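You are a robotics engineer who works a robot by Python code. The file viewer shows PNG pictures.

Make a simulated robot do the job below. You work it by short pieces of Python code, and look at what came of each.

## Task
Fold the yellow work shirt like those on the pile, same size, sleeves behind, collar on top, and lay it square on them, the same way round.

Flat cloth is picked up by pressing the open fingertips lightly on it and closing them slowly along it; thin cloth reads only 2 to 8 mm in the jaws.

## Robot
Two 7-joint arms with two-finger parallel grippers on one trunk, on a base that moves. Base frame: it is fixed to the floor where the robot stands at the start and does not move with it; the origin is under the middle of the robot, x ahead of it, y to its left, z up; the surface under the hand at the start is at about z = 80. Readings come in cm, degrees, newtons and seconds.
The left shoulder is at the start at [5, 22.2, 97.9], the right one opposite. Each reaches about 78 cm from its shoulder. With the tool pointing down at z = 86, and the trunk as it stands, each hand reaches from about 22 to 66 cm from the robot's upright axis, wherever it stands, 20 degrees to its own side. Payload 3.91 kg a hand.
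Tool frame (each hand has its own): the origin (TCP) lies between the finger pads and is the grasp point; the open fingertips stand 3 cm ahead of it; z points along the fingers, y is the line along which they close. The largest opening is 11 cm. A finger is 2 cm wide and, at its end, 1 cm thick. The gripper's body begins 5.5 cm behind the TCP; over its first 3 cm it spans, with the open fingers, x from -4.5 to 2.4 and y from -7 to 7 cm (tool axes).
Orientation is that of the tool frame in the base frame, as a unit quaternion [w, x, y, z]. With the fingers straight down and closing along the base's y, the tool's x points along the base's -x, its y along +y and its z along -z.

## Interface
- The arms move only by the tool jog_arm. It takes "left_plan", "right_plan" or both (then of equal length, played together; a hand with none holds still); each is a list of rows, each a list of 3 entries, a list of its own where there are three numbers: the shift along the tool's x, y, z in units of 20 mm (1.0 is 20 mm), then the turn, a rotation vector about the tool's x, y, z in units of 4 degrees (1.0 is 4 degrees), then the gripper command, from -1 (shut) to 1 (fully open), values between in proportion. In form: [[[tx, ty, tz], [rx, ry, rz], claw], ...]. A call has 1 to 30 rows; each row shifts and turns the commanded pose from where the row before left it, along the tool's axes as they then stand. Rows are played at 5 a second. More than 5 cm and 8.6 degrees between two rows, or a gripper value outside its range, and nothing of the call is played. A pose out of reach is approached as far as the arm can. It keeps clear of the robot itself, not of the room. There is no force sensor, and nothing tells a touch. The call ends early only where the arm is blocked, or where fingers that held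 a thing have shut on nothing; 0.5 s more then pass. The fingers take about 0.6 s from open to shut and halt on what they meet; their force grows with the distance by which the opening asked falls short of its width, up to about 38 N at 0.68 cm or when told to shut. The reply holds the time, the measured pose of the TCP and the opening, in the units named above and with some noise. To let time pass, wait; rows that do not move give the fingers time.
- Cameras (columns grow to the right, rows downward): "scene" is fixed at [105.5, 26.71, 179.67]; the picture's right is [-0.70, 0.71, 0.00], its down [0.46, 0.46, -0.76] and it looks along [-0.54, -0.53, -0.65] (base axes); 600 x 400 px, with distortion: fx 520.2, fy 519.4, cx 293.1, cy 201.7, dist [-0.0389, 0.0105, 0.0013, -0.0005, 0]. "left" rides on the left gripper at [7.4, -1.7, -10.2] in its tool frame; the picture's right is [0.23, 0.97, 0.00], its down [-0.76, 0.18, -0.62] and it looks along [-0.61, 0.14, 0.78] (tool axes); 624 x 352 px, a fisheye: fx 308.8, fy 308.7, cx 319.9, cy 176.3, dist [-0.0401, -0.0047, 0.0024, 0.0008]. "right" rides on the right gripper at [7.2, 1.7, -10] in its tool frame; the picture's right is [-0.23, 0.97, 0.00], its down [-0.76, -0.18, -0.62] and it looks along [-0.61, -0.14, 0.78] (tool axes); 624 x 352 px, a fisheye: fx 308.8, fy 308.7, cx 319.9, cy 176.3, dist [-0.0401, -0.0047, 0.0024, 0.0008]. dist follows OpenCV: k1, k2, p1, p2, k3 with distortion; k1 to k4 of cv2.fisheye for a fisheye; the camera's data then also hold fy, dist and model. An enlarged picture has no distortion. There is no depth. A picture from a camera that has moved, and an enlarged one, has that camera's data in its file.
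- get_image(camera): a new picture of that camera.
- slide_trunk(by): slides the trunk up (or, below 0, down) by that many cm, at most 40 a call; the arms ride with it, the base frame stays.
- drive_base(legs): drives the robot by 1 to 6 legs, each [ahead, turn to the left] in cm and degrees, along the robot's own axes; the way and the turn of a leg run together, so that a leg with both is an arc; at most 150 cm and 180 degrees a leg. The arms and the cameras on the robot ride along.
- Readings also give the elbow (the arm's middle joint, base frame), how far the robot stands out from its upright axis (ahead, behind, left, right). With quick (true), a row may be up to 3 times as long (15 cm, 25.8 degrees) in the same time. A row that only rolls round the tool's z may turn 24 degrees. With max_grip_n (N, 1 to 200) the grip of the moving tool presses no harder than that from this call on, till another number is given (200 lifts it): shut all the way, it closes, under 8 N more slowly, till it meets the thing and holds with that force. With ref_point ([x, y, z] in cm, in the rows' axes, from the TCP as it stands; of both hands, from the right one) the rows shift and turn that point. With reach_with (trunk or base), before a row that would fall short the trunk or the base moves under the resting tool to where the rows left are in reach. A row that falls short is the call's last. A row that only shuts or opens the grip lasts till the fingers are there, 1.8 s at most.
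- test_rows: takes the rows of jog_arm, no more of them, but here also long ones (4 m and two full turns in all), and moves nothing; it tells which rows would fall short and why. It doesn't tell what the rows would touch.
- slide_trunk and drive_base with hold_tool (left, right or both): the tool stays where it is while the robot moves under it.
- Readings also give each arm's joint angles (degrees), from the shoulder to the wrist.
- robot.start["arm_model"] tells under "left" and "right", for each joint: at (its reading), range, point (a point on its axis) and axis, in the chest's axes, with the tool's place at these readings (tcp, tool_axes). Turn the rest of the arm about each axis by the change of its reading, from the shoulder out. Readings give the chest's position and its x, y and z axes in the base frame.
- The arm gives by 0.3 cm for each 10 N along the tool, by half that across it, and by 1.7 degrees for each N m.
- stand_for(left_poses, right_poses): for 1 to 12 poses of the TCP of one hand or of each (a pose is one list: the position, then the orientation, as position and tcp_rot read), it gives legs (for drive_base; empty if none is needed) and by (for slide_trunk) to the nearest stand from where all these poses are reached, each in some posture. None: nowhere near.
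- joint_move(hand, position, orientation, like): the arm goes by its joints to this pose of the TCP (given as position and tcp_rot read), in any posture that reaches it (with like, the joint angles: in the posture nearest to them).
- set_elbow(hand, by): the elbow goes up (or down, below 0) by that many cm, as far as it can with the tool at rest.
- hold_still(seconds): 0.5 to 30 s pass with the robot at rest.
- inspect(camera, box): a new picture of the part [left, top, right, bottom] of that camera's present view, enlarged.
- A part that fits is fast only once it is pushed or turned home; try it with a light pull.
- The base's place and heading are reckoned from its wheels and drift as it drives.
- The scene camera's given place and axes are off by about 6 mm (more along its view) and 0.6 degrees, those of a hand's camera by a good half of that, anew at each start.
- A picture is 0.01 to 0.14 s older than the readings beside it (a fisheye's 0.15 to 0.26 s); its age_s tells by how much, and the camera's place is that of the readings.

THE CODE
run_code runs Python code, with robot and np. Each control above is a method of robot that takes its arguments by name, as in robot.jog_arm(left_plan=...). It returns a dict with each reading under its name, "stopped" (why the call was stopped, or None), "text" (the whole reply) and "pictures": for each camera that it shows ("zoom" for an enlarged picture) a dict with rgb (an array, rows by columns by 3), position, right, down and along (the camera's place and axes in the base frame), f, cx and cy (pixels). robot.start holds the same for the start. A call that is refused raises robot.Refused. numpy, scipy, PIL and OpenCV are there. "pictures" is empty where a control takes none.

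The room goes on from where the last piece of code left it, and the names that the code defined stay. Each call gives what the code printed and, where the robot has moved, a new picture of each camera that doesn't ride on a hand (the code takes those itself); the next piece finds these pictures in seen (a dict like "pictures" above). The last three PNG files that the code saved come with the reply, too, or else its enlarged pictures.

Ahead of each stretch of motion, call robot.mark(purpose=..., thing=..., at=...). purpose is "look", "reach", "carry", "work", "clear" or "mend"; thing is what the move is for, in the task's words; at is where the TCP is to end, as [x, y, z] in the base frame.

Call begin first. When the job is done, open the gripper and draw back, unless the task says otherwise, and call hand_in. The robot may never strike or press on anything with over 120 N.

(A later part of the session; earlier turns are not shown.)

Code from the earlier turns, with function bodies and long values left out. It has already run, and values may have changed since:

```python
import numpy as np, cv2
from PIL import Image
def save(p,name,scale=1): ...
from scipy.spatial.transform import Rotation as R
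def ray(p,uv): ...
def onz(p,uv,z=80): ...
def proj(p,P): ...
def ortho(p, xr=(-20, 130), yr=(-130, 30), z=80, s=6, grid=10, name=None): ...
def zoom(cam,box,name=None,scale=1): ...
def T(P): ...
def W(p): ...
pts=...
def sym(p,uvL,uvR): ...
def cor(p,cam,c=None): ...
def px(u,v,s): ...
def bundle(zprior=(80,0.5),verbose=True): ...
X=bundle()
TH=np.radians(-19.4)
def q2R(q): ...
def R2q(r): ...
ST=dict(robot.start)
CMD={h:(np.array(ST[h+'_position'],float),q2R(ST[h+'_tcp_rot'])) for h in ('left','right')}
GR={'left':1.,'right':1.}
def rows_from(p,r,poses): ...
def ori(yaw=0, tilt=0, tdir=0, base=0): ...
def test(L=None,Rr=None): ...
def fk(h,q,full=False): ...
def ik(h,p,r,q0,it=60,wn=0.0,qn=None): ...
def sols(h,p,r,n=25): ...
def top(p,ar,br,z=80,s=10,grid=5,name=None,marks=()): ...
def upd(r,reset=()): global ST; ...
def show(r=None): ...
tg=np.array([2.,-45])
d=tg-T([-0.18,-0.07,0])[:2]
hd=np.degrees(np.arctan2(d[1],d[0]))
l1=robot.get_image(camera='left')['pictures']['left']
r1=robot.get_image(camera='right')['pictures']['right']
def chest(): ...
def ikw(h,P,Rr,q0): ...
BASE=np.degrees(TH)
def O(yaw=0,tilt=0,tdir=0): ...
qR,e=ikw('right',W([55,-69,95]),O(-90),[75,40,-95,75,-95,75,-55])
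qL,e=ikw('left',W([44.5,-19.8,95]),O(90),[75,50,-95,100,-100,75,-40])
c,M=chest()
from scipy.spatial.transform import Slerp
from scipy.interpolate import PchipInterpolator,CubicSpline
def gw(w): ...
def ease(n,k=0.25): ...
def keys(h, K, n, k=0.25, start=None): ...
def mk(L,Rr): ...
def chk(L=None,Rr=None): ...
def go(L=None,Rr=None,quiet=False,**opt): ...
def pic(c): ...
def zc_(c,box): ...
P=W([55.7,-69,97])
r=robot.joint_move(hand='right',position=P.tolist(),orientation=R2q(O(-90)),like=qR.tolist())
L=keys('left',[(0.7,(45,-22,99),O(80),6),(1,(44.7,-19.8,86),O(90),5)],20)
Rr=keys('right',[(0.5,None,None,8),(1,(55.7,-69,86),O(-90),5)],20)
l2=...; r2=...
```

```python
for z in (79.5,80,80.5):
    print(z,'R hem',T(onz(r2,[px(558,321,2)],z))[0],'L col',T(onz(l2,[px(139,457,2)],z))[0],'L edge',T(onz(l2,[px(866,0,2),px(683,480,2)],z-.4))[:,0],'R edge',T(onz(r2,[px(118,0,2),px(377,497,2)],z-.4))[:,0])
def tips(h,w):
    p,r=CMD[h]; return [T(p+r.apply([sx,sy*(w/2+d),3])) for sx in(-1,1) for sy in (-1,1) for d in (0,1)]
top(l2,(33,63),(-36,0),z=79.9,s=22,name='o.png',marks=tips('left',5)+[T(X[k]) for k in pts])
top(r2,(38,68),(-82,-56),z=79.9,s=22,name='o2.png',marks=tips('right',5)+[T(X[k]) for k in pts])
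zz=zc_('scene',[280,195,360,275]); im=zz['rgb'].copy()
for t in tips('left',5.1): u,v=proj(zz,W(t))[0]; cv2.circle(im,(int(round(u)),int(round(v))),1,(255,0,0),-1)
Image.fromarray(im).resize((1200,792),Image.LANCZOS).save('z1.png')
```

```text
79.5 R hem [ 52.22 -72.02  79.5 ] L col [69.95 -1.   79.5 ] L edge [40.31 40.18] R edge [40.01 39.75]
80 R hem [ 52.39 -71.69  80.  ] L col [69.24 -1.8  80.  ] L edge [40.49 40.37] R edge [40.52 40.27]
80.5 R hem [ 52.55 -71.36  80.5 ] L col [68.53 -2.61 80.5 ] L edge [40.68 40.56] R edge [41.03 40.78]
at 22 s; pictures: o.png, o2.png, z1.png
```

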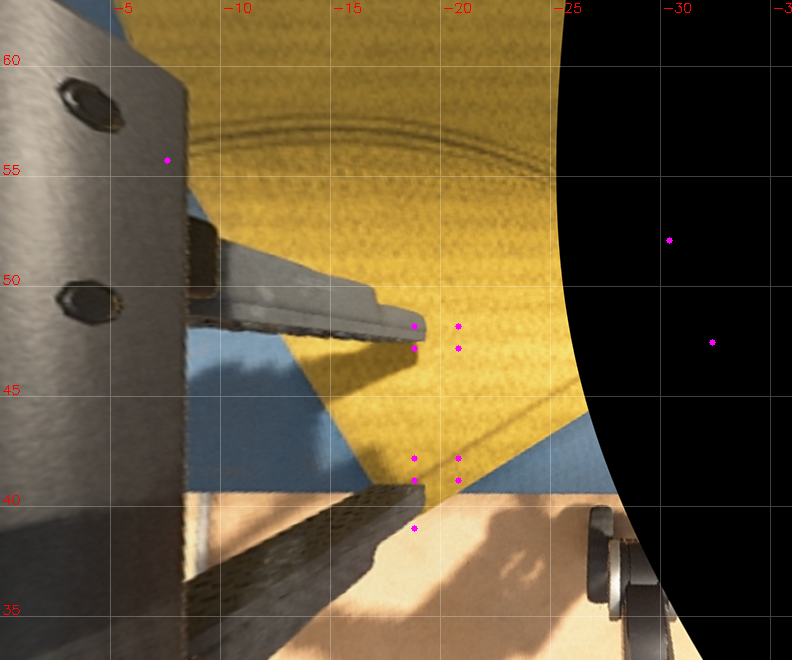

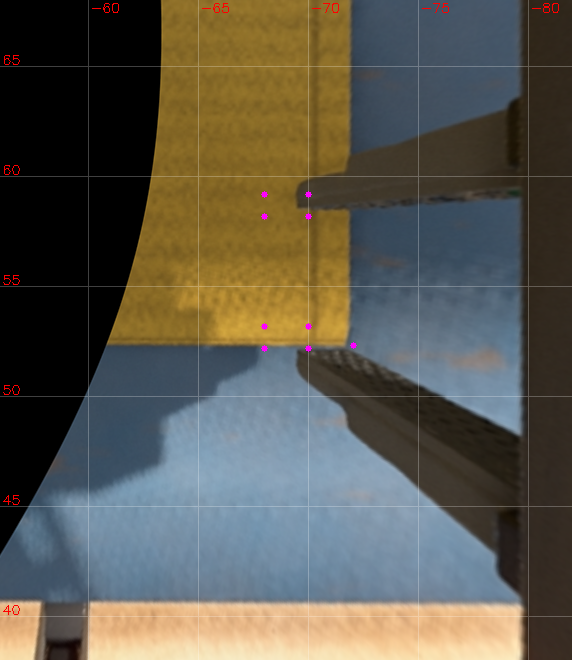

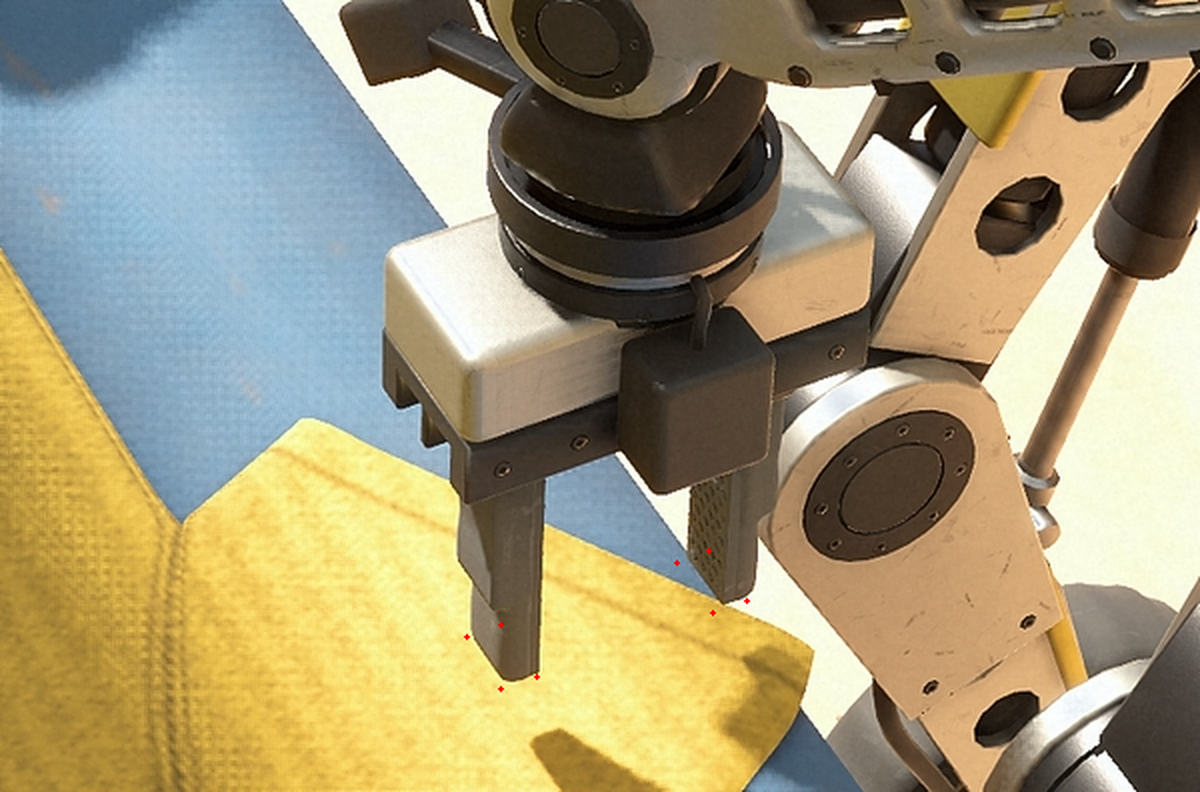

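```python
go(keys('left',[(1,(44.9,-19.8,83.0),None,5)],4),keys('right',[(1,(56,-69,83.0),None,5)],4))
zc={'left':83.0,'right':83.0}
def sink(h): return ST[h+'_position'][2]-CMD[h][0][2]
for i in range(4):
    act=[h for h in zc if sink(h)<0.1]
    if not act: break
    pl={h:[(CMD[h][0]-[0,0,0.25],CMD[h][1],GR[h])] for h in act}
    go(pl.get('left'),pl.get('right'))
save(pic('left'),'l.png',2); save(pic('right'),'r.png',2)
```

```text
left [ 44.92 -19.84  83.26] err [ 0.02 -0.04  0.26] ang 0.2 w 4.88 q [96, 49, -125, 103, -93, 59, -36]
right [ 56.05 -69.    83.21] err [0.05 0.   0.21] ang 0.1 w 4.81 q [76, 35, -93, 67, -96, 75, -58]
t 23.7 base [  2.54 -43.86] -1.0 chest z 115.84
at 24 s; pictures: scene, l.png, r.png
```

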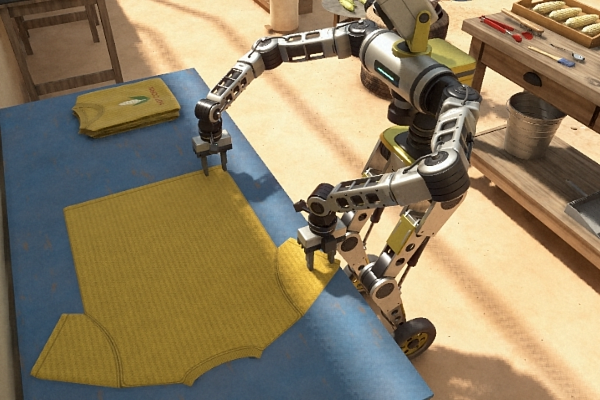

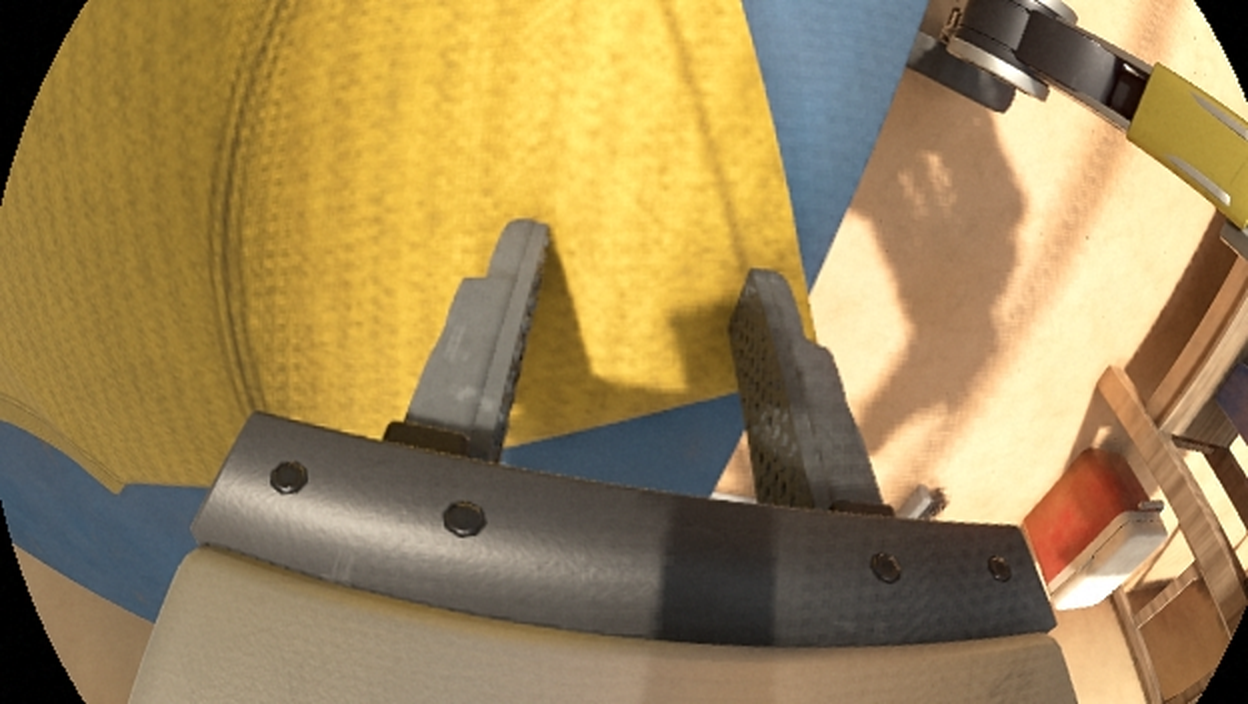

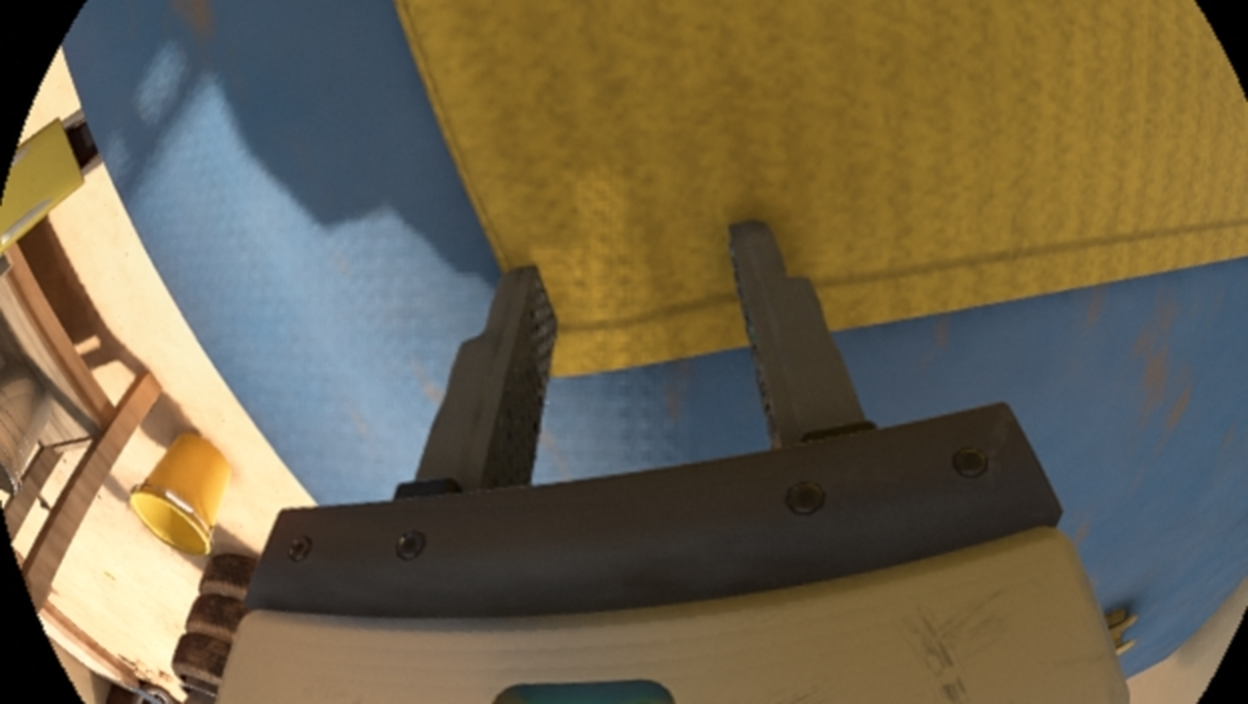

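```python
robot.mark(purpose='work',thing='near side of the yellow work shirt',at=CMD['left'][0].tolist())
L=keys('left',[(1,None,None,0)],9,k=0); Rr=keys('right',[(1,None,None,0)],9,k=0)
go(L+L[-1:],Rr+Rr[-1:])
save(pic('left'),'l.png',2); save(pic('right'),'r.png',2); zz=zc_('scene',[280,215,360,295]); save(zz,'z1.png',2)
```

```text
left [ 44.94 -19.87  83.27] err [ 0.04 -0.07  0.27] ang 0.5 w 0.31 q [96, 49, -125, 103, -93, 59, -35]
right [ 56.06 -68.96  83.23] err [0.06 0.04 0.23] ang 0.6 w 0.58 q [76, 35, -93, 67, -97, 75, -58]
t 32.5 base [  2.54 -43.86] -1.0 chest z 115.83
at 33 s; pictures: scene, l.png, r.png, z1.png
```

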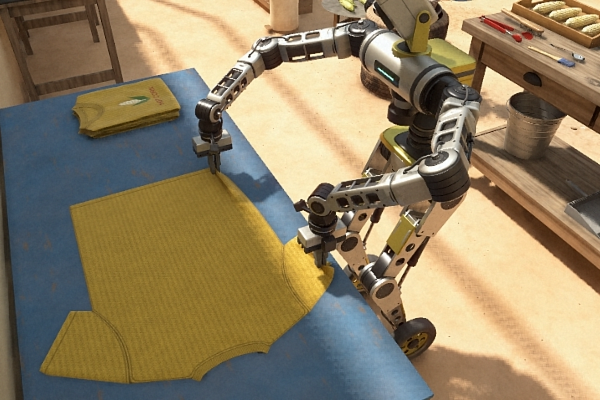

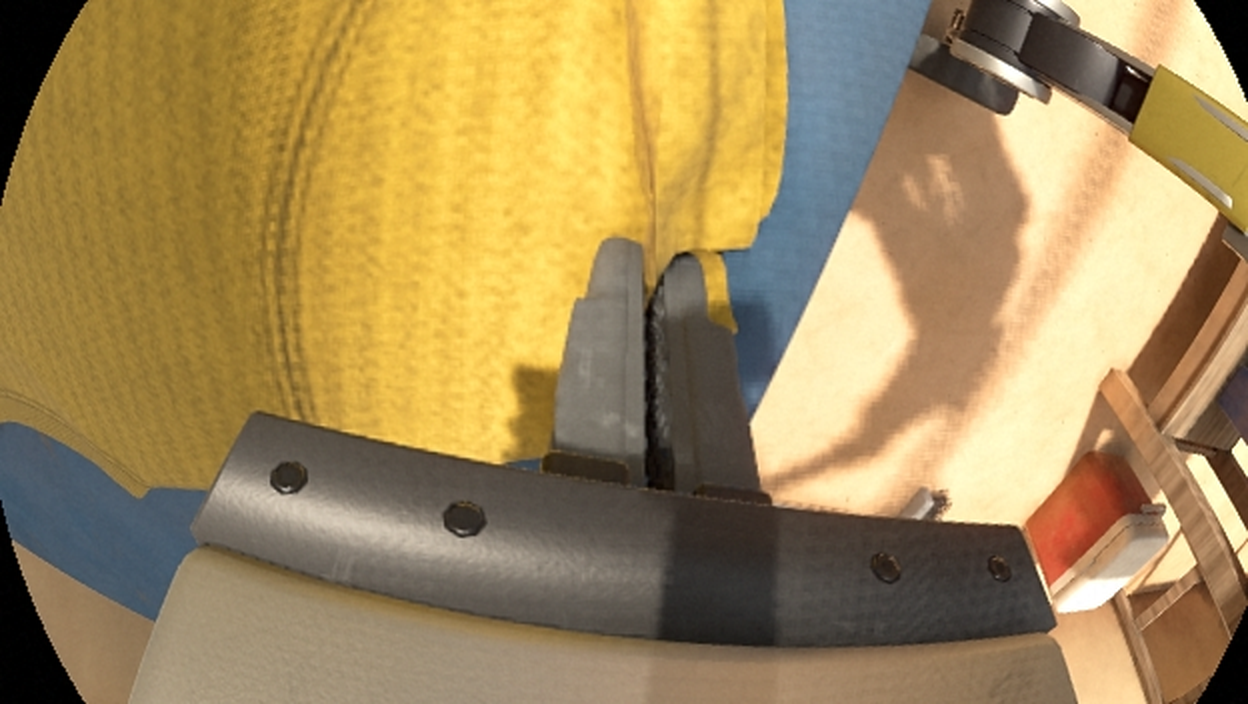

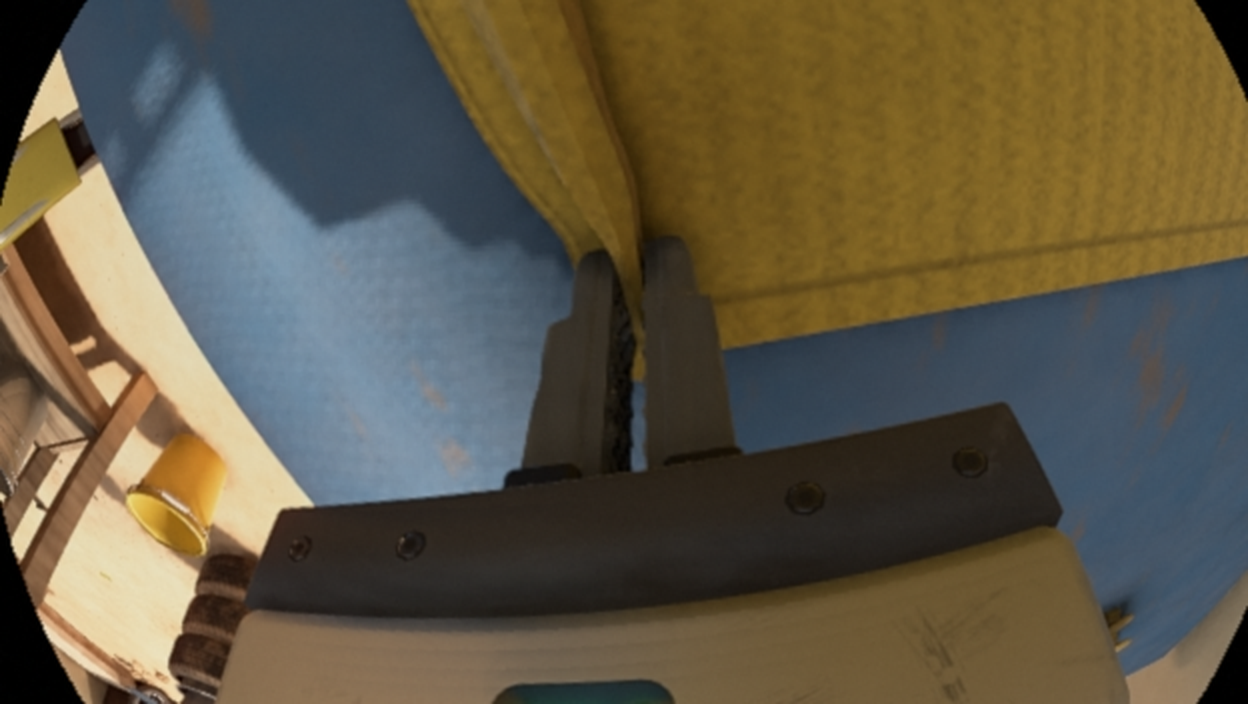

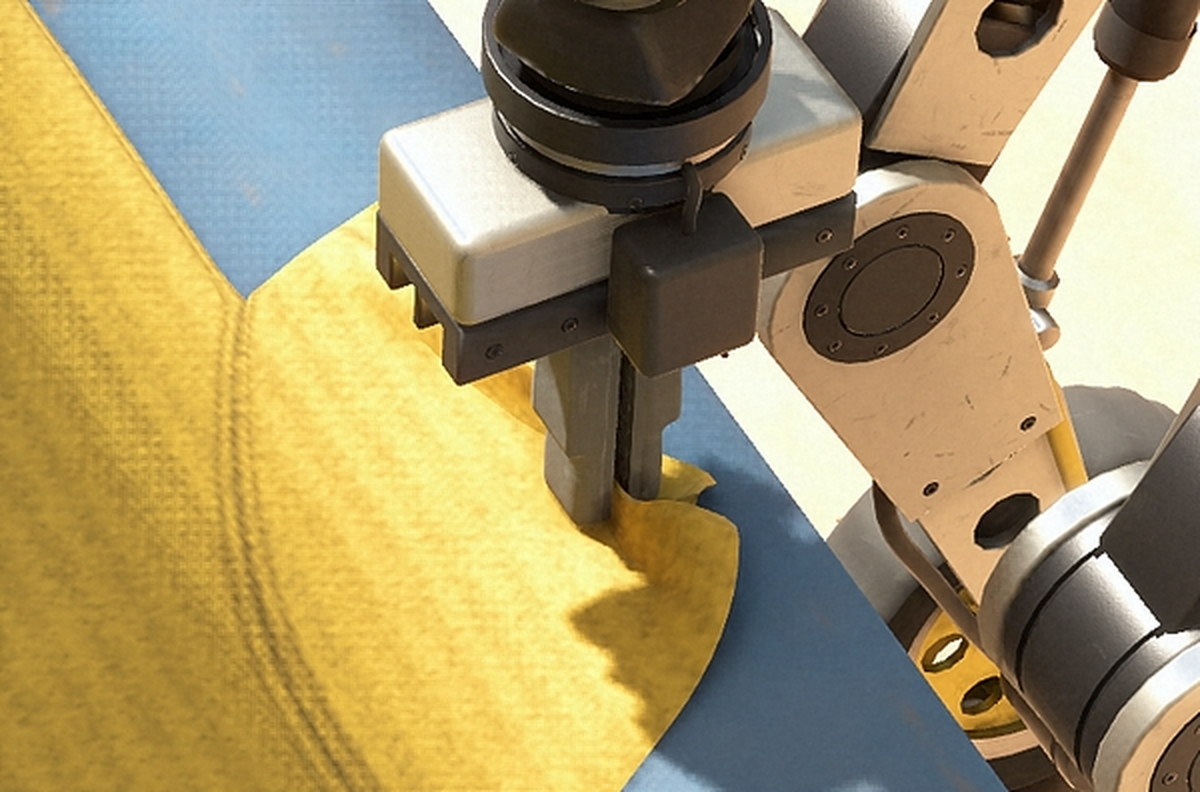

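```python
def view(name='o.png',ar=(20,120),br=(-85,10),z=80.3,s=10,box=(20,150,370,400),marks=()):
    p=zc_('scene',list(box)); top(p,ar,br,z=z,s=s,name=name,marks=marks); return p
view('o.png')
robot.mark(purpose='work',thing='yellow work shirt, slid nearer',at=W([26,-19.8,84.5]).tolist())
L=keys('left',[(0.15,(43,-19.8,84.5),None,None),(1,(33,-19.8,84.5),None,None)],9)
Rr=keys('right',[(0.15,(54.1,-69,84.5),None,None),(1,(44.1,-69,84.5),None,None)],9)
if chk(L,Rr): go(L,Rr)
view('o2.png'); save(pic('left'),'l.png',2)
```

```text
{'left_plan': (np.float64(1.7), np.float64(0.0)), 'right_plan': (np.float64(1.7), np.float64(0.0))}
every row is in reach
left [ 32.97 -19.83  84.57] err [-0.03 -0.03  0.07] ang 0.2 w 0.31 q [93, 65, -123, 131, -110, 66, -20]
right [ 44.09 -69.01  84.5 ] err [-0.01 -0.01  0.  ] ang 0.0 w 0.32 q [75, 54, -95, 104, -103, 76, -39]
t 34.7 base [  2.54 -43.86] -1.0 chest z 115.91
at 35 s; pictures: scene, o.png, o2.png, l.png
```

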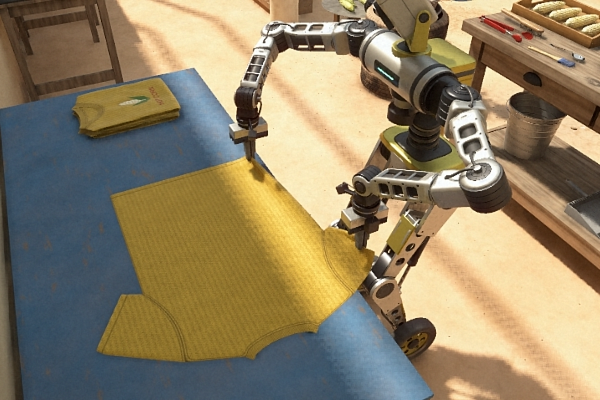

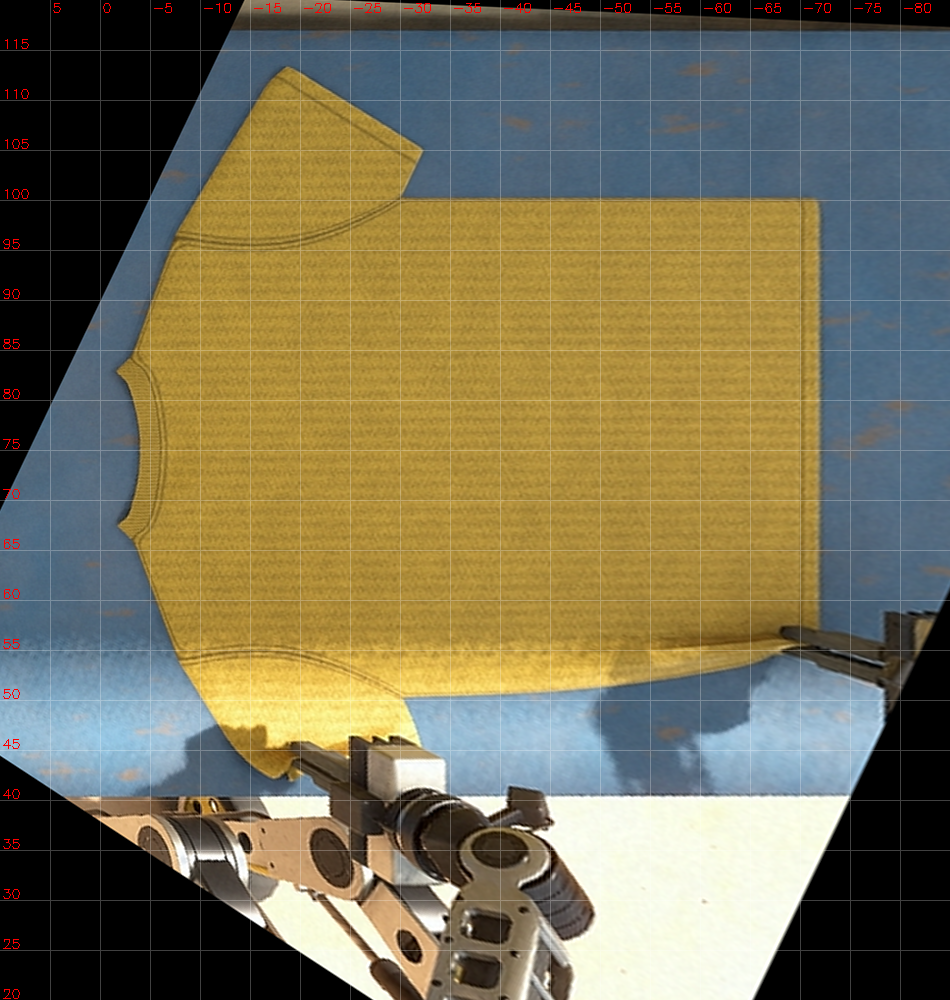

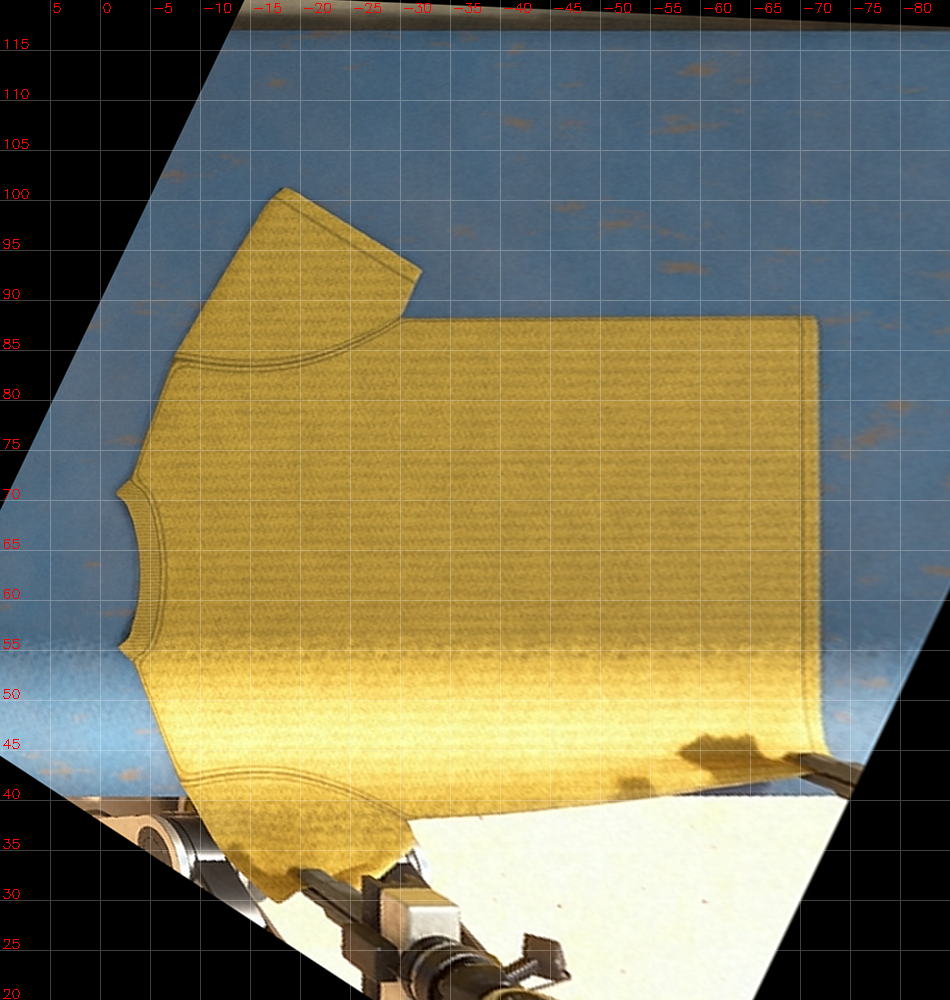

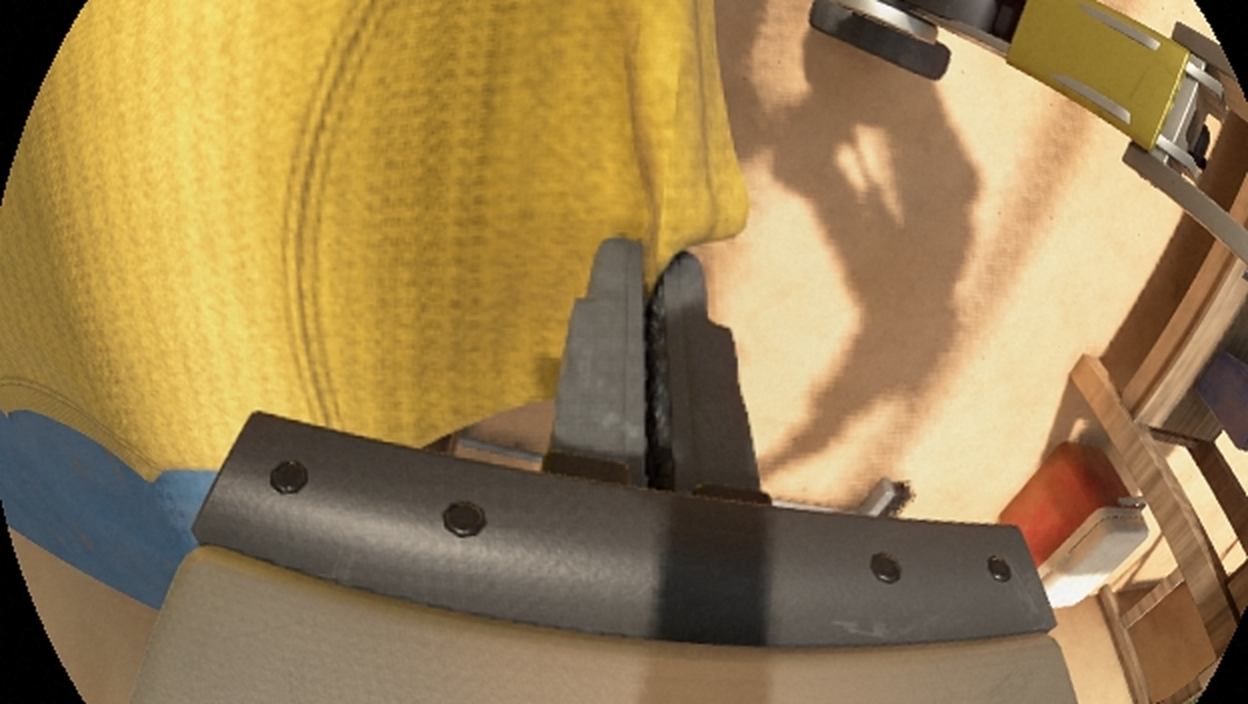

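```python
def tcp(tip,r): return T(W(np.array(tip,float))-3*r.apply([0,0,1]))
def K(s,tip,r,w=None): return (s,tcp(tip,r),r,w)
robot.mark(purpose='work',thing='near side of the yellow work shirt',at=W([57,-19.8,85]).tolist())
L=keys('left',[K(0.2,(26.6,-19.8,81.6),O(90,4,180)),K(0.36,(28.3,-19.8,87.3),O(90,4,180)),K(0.55,(34.5,-19.8,93),O(90,4,180)),K(0.76,(43,-19.8,95.3),O(90,8,180)),K(1,(53,-19.8,91.3),O(90,12,180))],28,k=0.12)
Rr=keys('right',[K(0.2,(37.6,-69,81.6),O(-90)),K(0.36,(38.2,-69,83.8),O(-90)),K(0.55,(40.2,-69,86.2),O(-90,8,180)),K(0.76,(43.2,-69,87),O(-90,20,180)),K(1,(46.3,-69,85.3),O(-90,33,180))],28,k=0.12)
if chk(L,Rr): go(L,Rr)
p=view('o.png'); save(p,'z1.png',2); save(pic('right'),'r.png',2)
```

```text
{'left_plan': (np.float64(1.9), np.float64(0.8)), 'right_plan': (np.float64(1.6), np.float64(2.2))}
every row is in reach
left [ 53.64 -19.85  94.33] err [ 0.02 -0.05  0.1 ] ang 0.3 w 0.31 q [96, 37, -106, 71, -75, 89, -57]
right [ 47.9  -68.92  87.83] err [-0.03  0.08  0.01] ang 0.4 w 0.32 q [79, 31, -94, 60, -78, 105, -61]
t 41.3 base [  2.54 -43.86] -1.0 chest z 115.96
at 42 s; pictures: scene, o.png, z1.png, r.png
```

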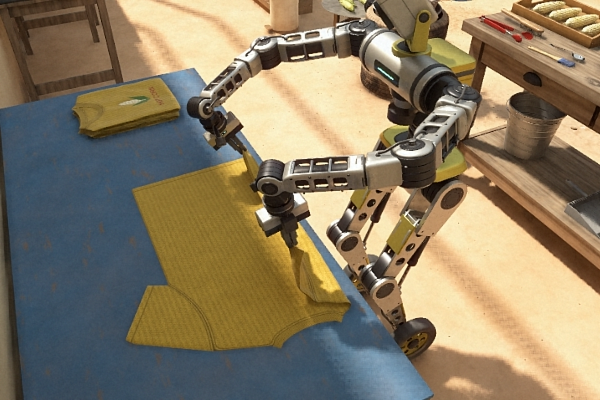

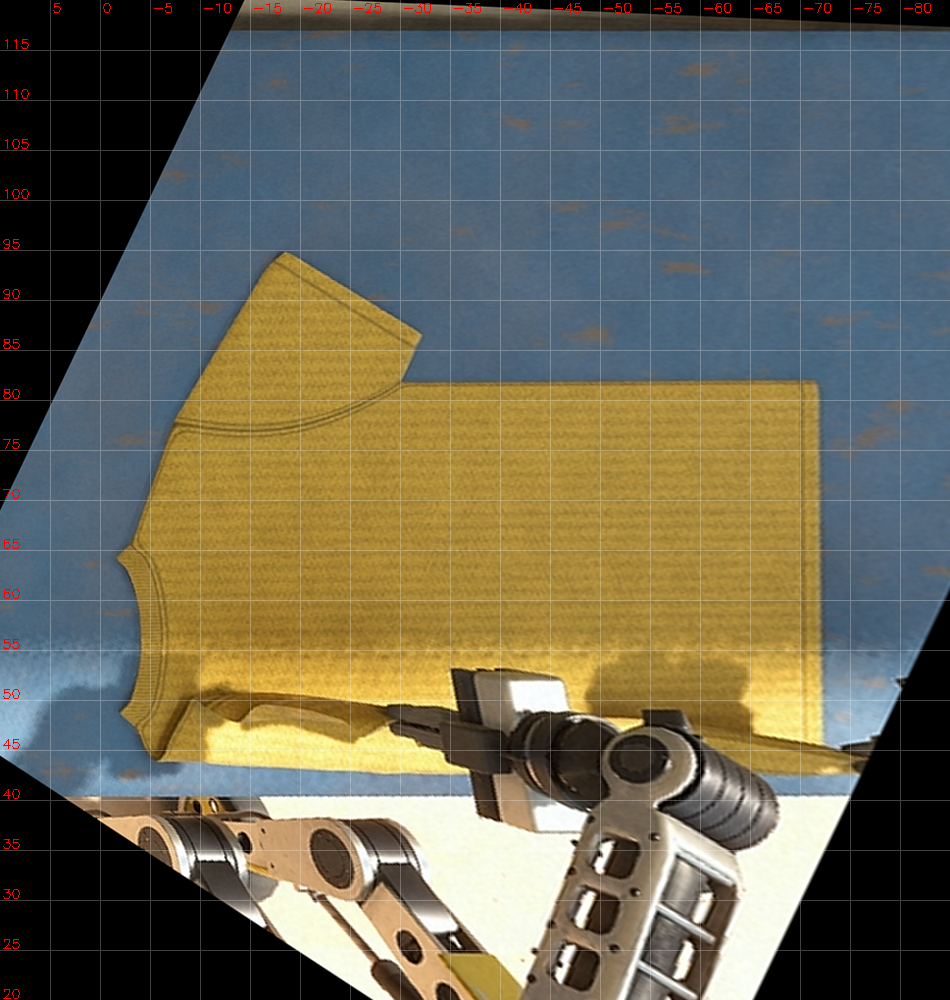

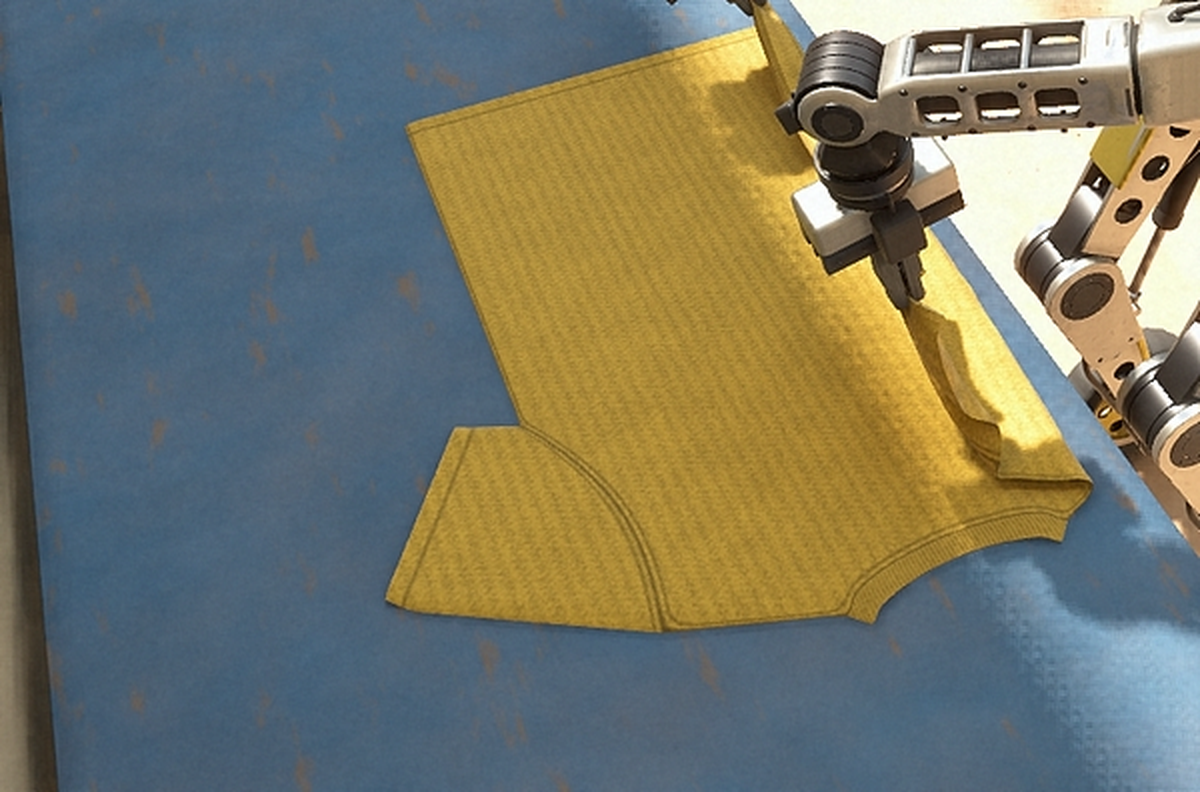

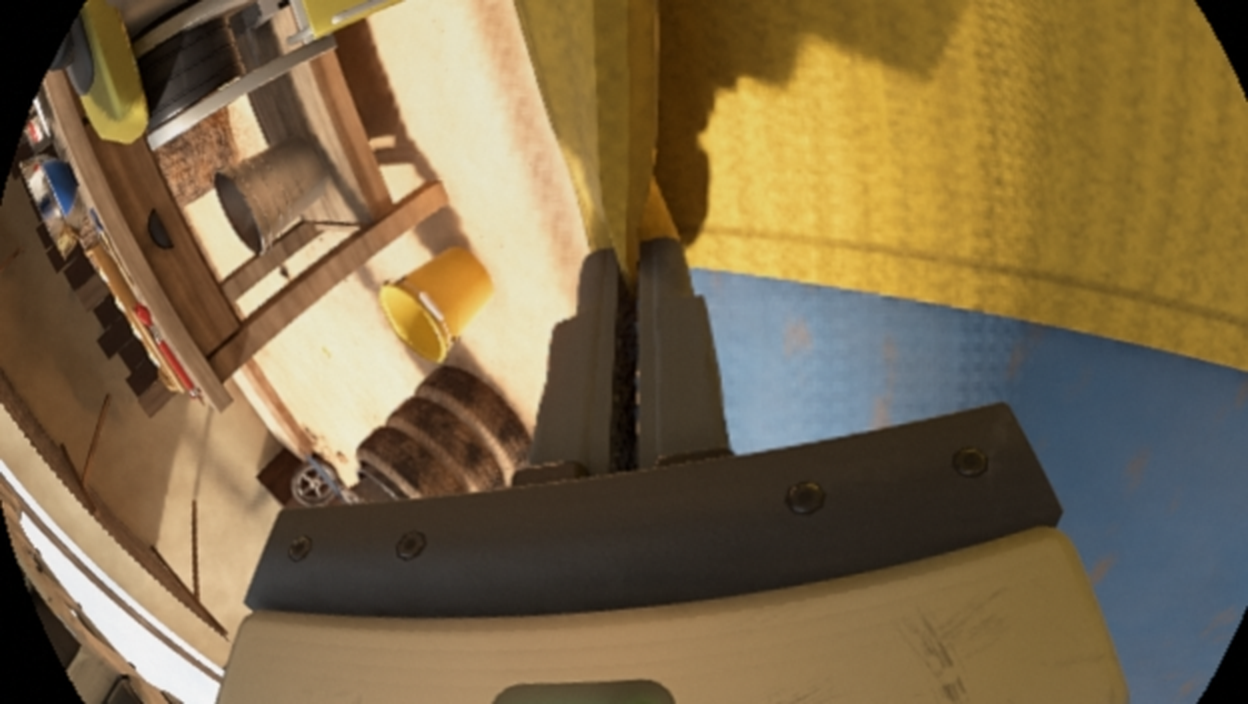

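```python
show()
save(zc_('scene',[265,215,365,335]),'z1.png',2); save(zc_('scene',[205,130,295,220]),'z2.png',2); save(pic('left'),'l.png',2)
```

```text
left [ 53.64 -19.85  94.33] err [ 0.02 -0.05  0.1 ] ang 0.3 w 0.31 q [96, 37, -106, 71, -75, 89, -57]
right [ 47.9  -68.92  87.83] err [-0.03  0.08  0.01] ang 0.4 w 0.32 q [79, 31, -94, 60, -78, 105, -61]
t 41.3 base [  2.54 -43.86] -1.0 chest z 115.96
at 43 s; pictures: z1.png, z2.png, l.png
```

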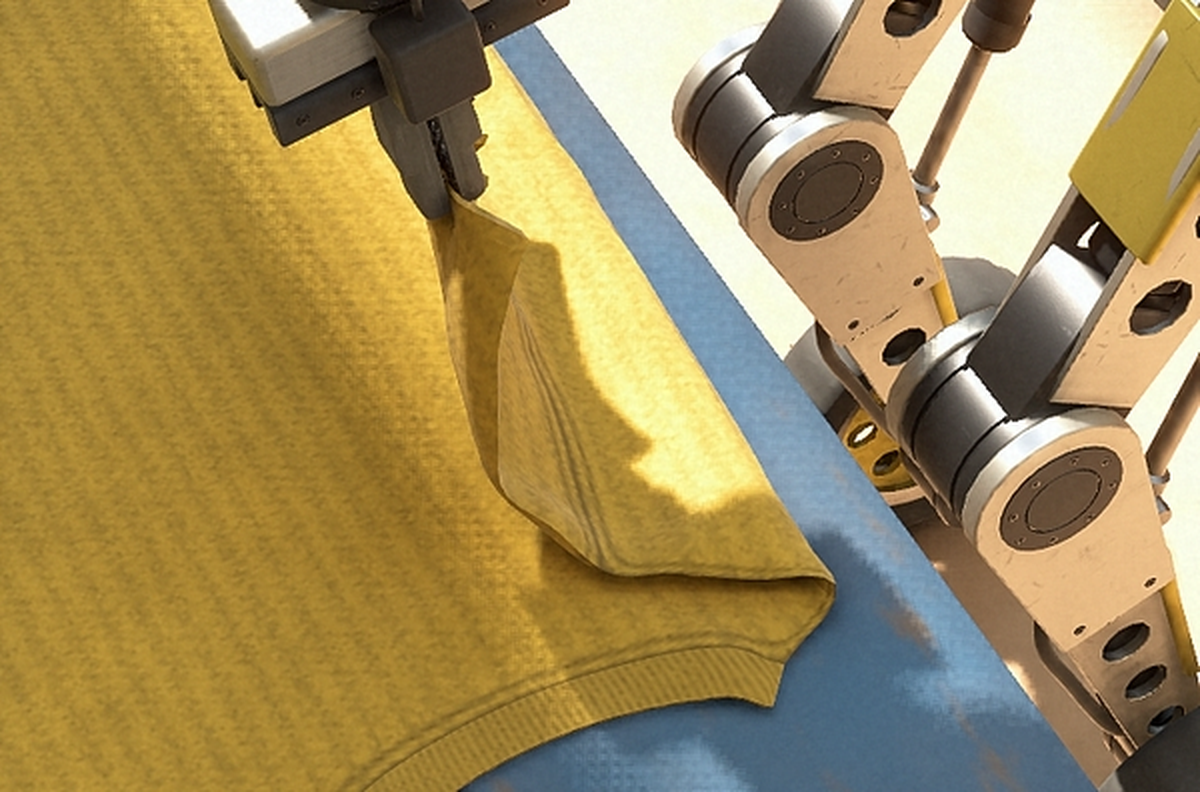

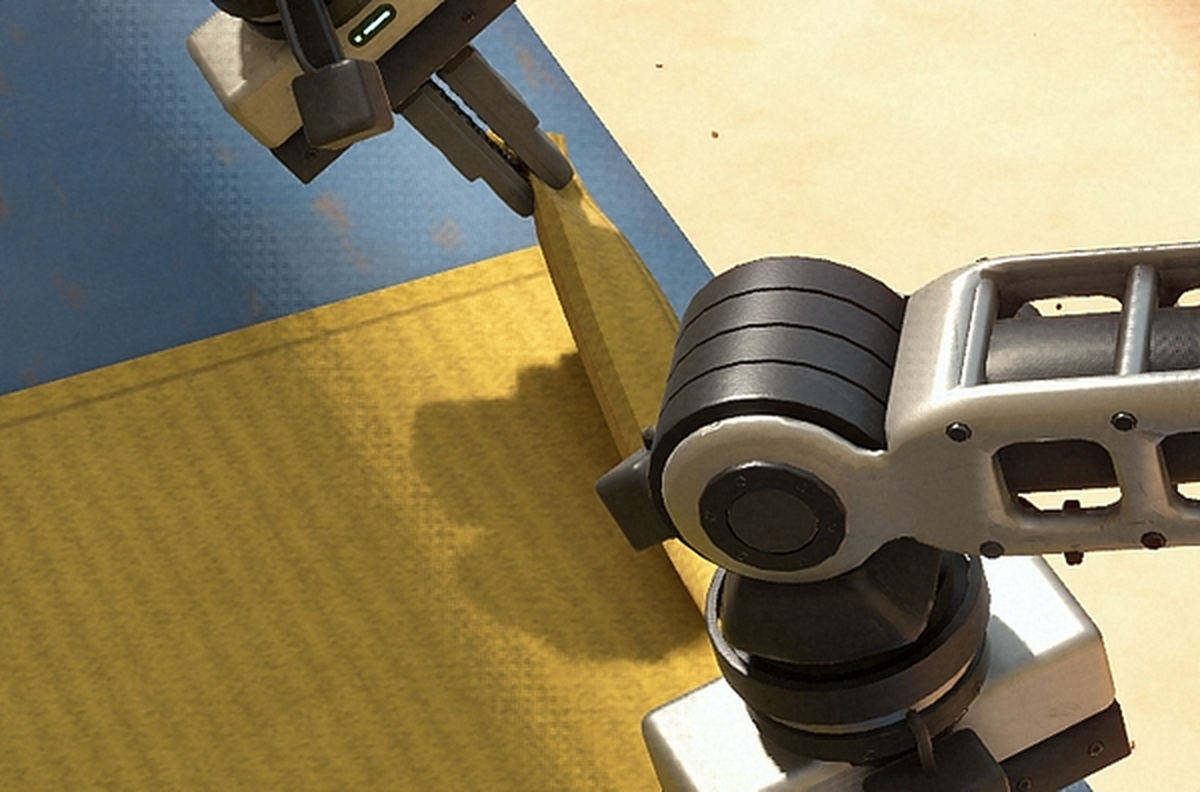

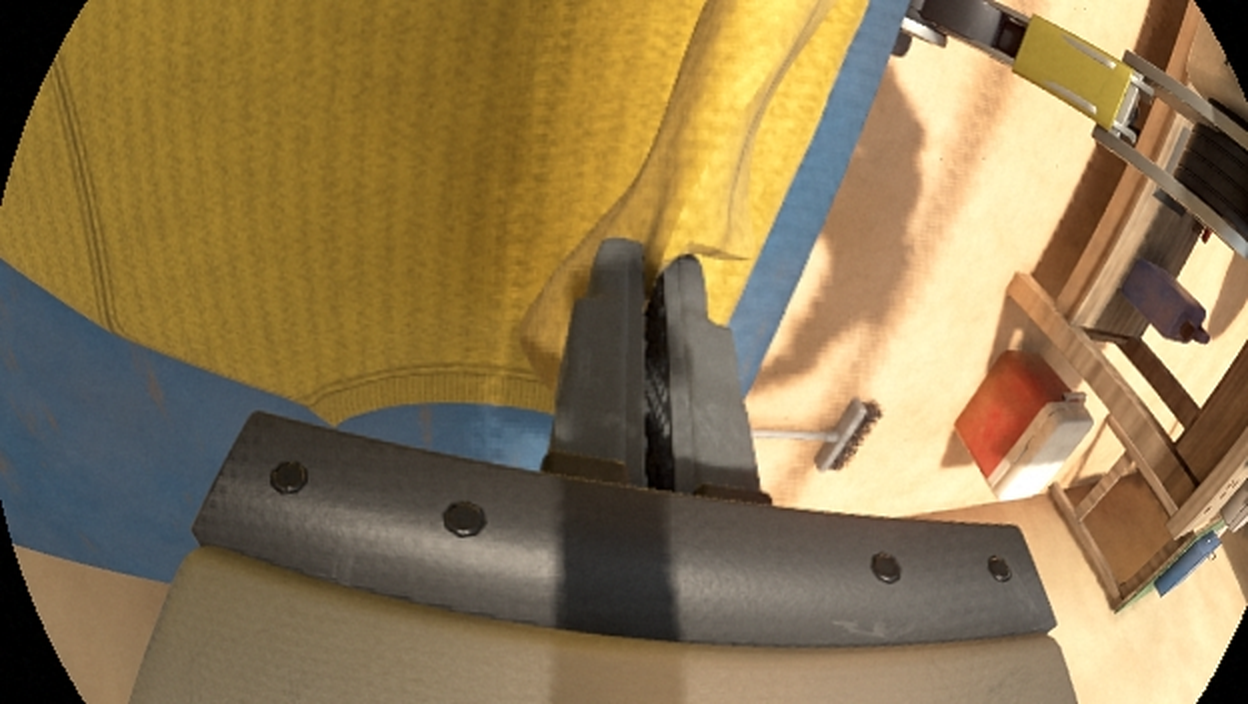

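```python
zl=zc_('scene',[310,100,500,370]); im=zl['rgb'].copy()
x0,y0,hd=ST['robot x, y, heading']; Mb=R.from_euler('z',hd,degrees=True)
def rb(p): return Mb.apply(np.array(p,float))+[x0,y0,0]
im=cv2.resize(im,None,fx=2,fy=2,interpolation=cv2.INTER_CUBIC)
for z in (50,60,70,80,90):
    for x in (0,5,10,15,20):
        u,v=proj(zl,rb([x,17,z]))[0]*2; cv2.circle(im,(int(u),int(v)),3,(255,0,0) if z!=80 else (0,0,255),-1)
        if x==0: cv2.putText(im,str(z),(int(u)+4,int(v)),0,0.5,(255,0,0),1)
Image.fromarray(im).save('z1.png')
```

```text
at 43 s; pictures: z1.png
```

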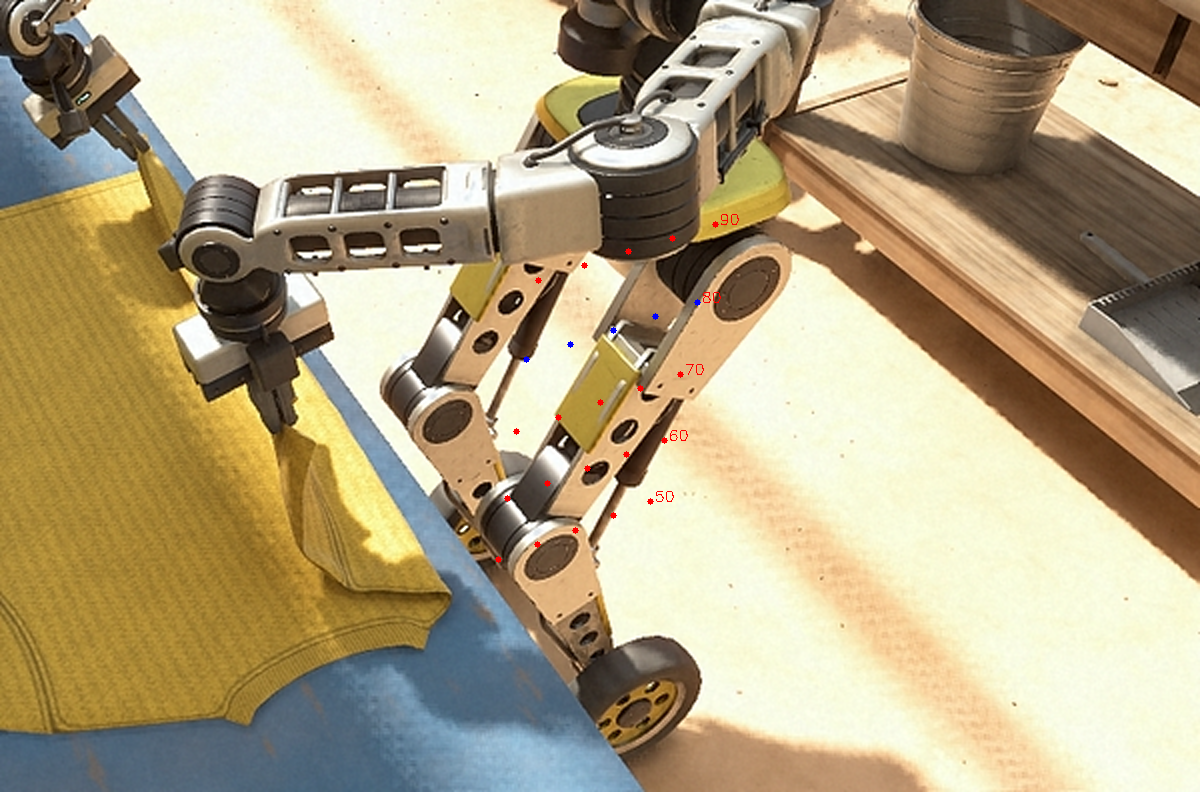

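```python
robot.mark(purpose='work',thing='near side of the yellow work shirt',at=CMD['left'][0].tolist())
r=robot.drive_base(legs=[[26.5,1.0]],hold_tool='both'); upd(r); show(); print(r['text'])
upd(r,('left','right'))
p=view('o.png')
```

```text
left [ 54.12 -20.11  94.27] err [ 0.5  -0.31  0.04] ang 0.4 w 0.31 q [102, 72, -111, 140, -84, 86, -24]
right [ 48.02 -69.19  87.82] err [ 0.08 -0.19  0.  ] ang 0.3 w 0.32 q [70, 70, -98, 132, -83, 91, -28]
t 48.7 base [ 29.17 -44.38] -0.8 chest z 115.85
t: 48.7
left_position: [44.37, -36.95, 94.27]
left_tcp_rot: [-0.061, -0.572, 0.814, 0.084]
left_grip_width: 0.31
left_joint angles: [102.1, 71.8, -110.8, 139.5, -83.6, 85.7, -23.8]
left_elbow: [44.8, -9.9, 117.5]
right_position: [22.31, -81.21, 87.82]
right_tcp_rot: [-0.231, 0.784, 0.552, -0.163]
right_grip_width: 0.32
right_joint angles: [70.5, 69.5, -97.5, 132.3, -83.3, 90.7, -27.6]
right_elbow: [11.5, -103.5, 111.5]
trunk travel left (down, up): [-40.1, 8.2]
robot x, y, heading: [12.77, -51.55, -20.2]
stands out: [35.0, 29.0, 56.0, 56.0]
chest position: [12.77, -51.41, 115.85]
chest axes: [[0.9404, -0.3401, -0.0002], [0.3401, 0.9404, 0.0], [0.0002, 0.0, 1.0]]
at 49 s; pictures: scene, o.png
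```

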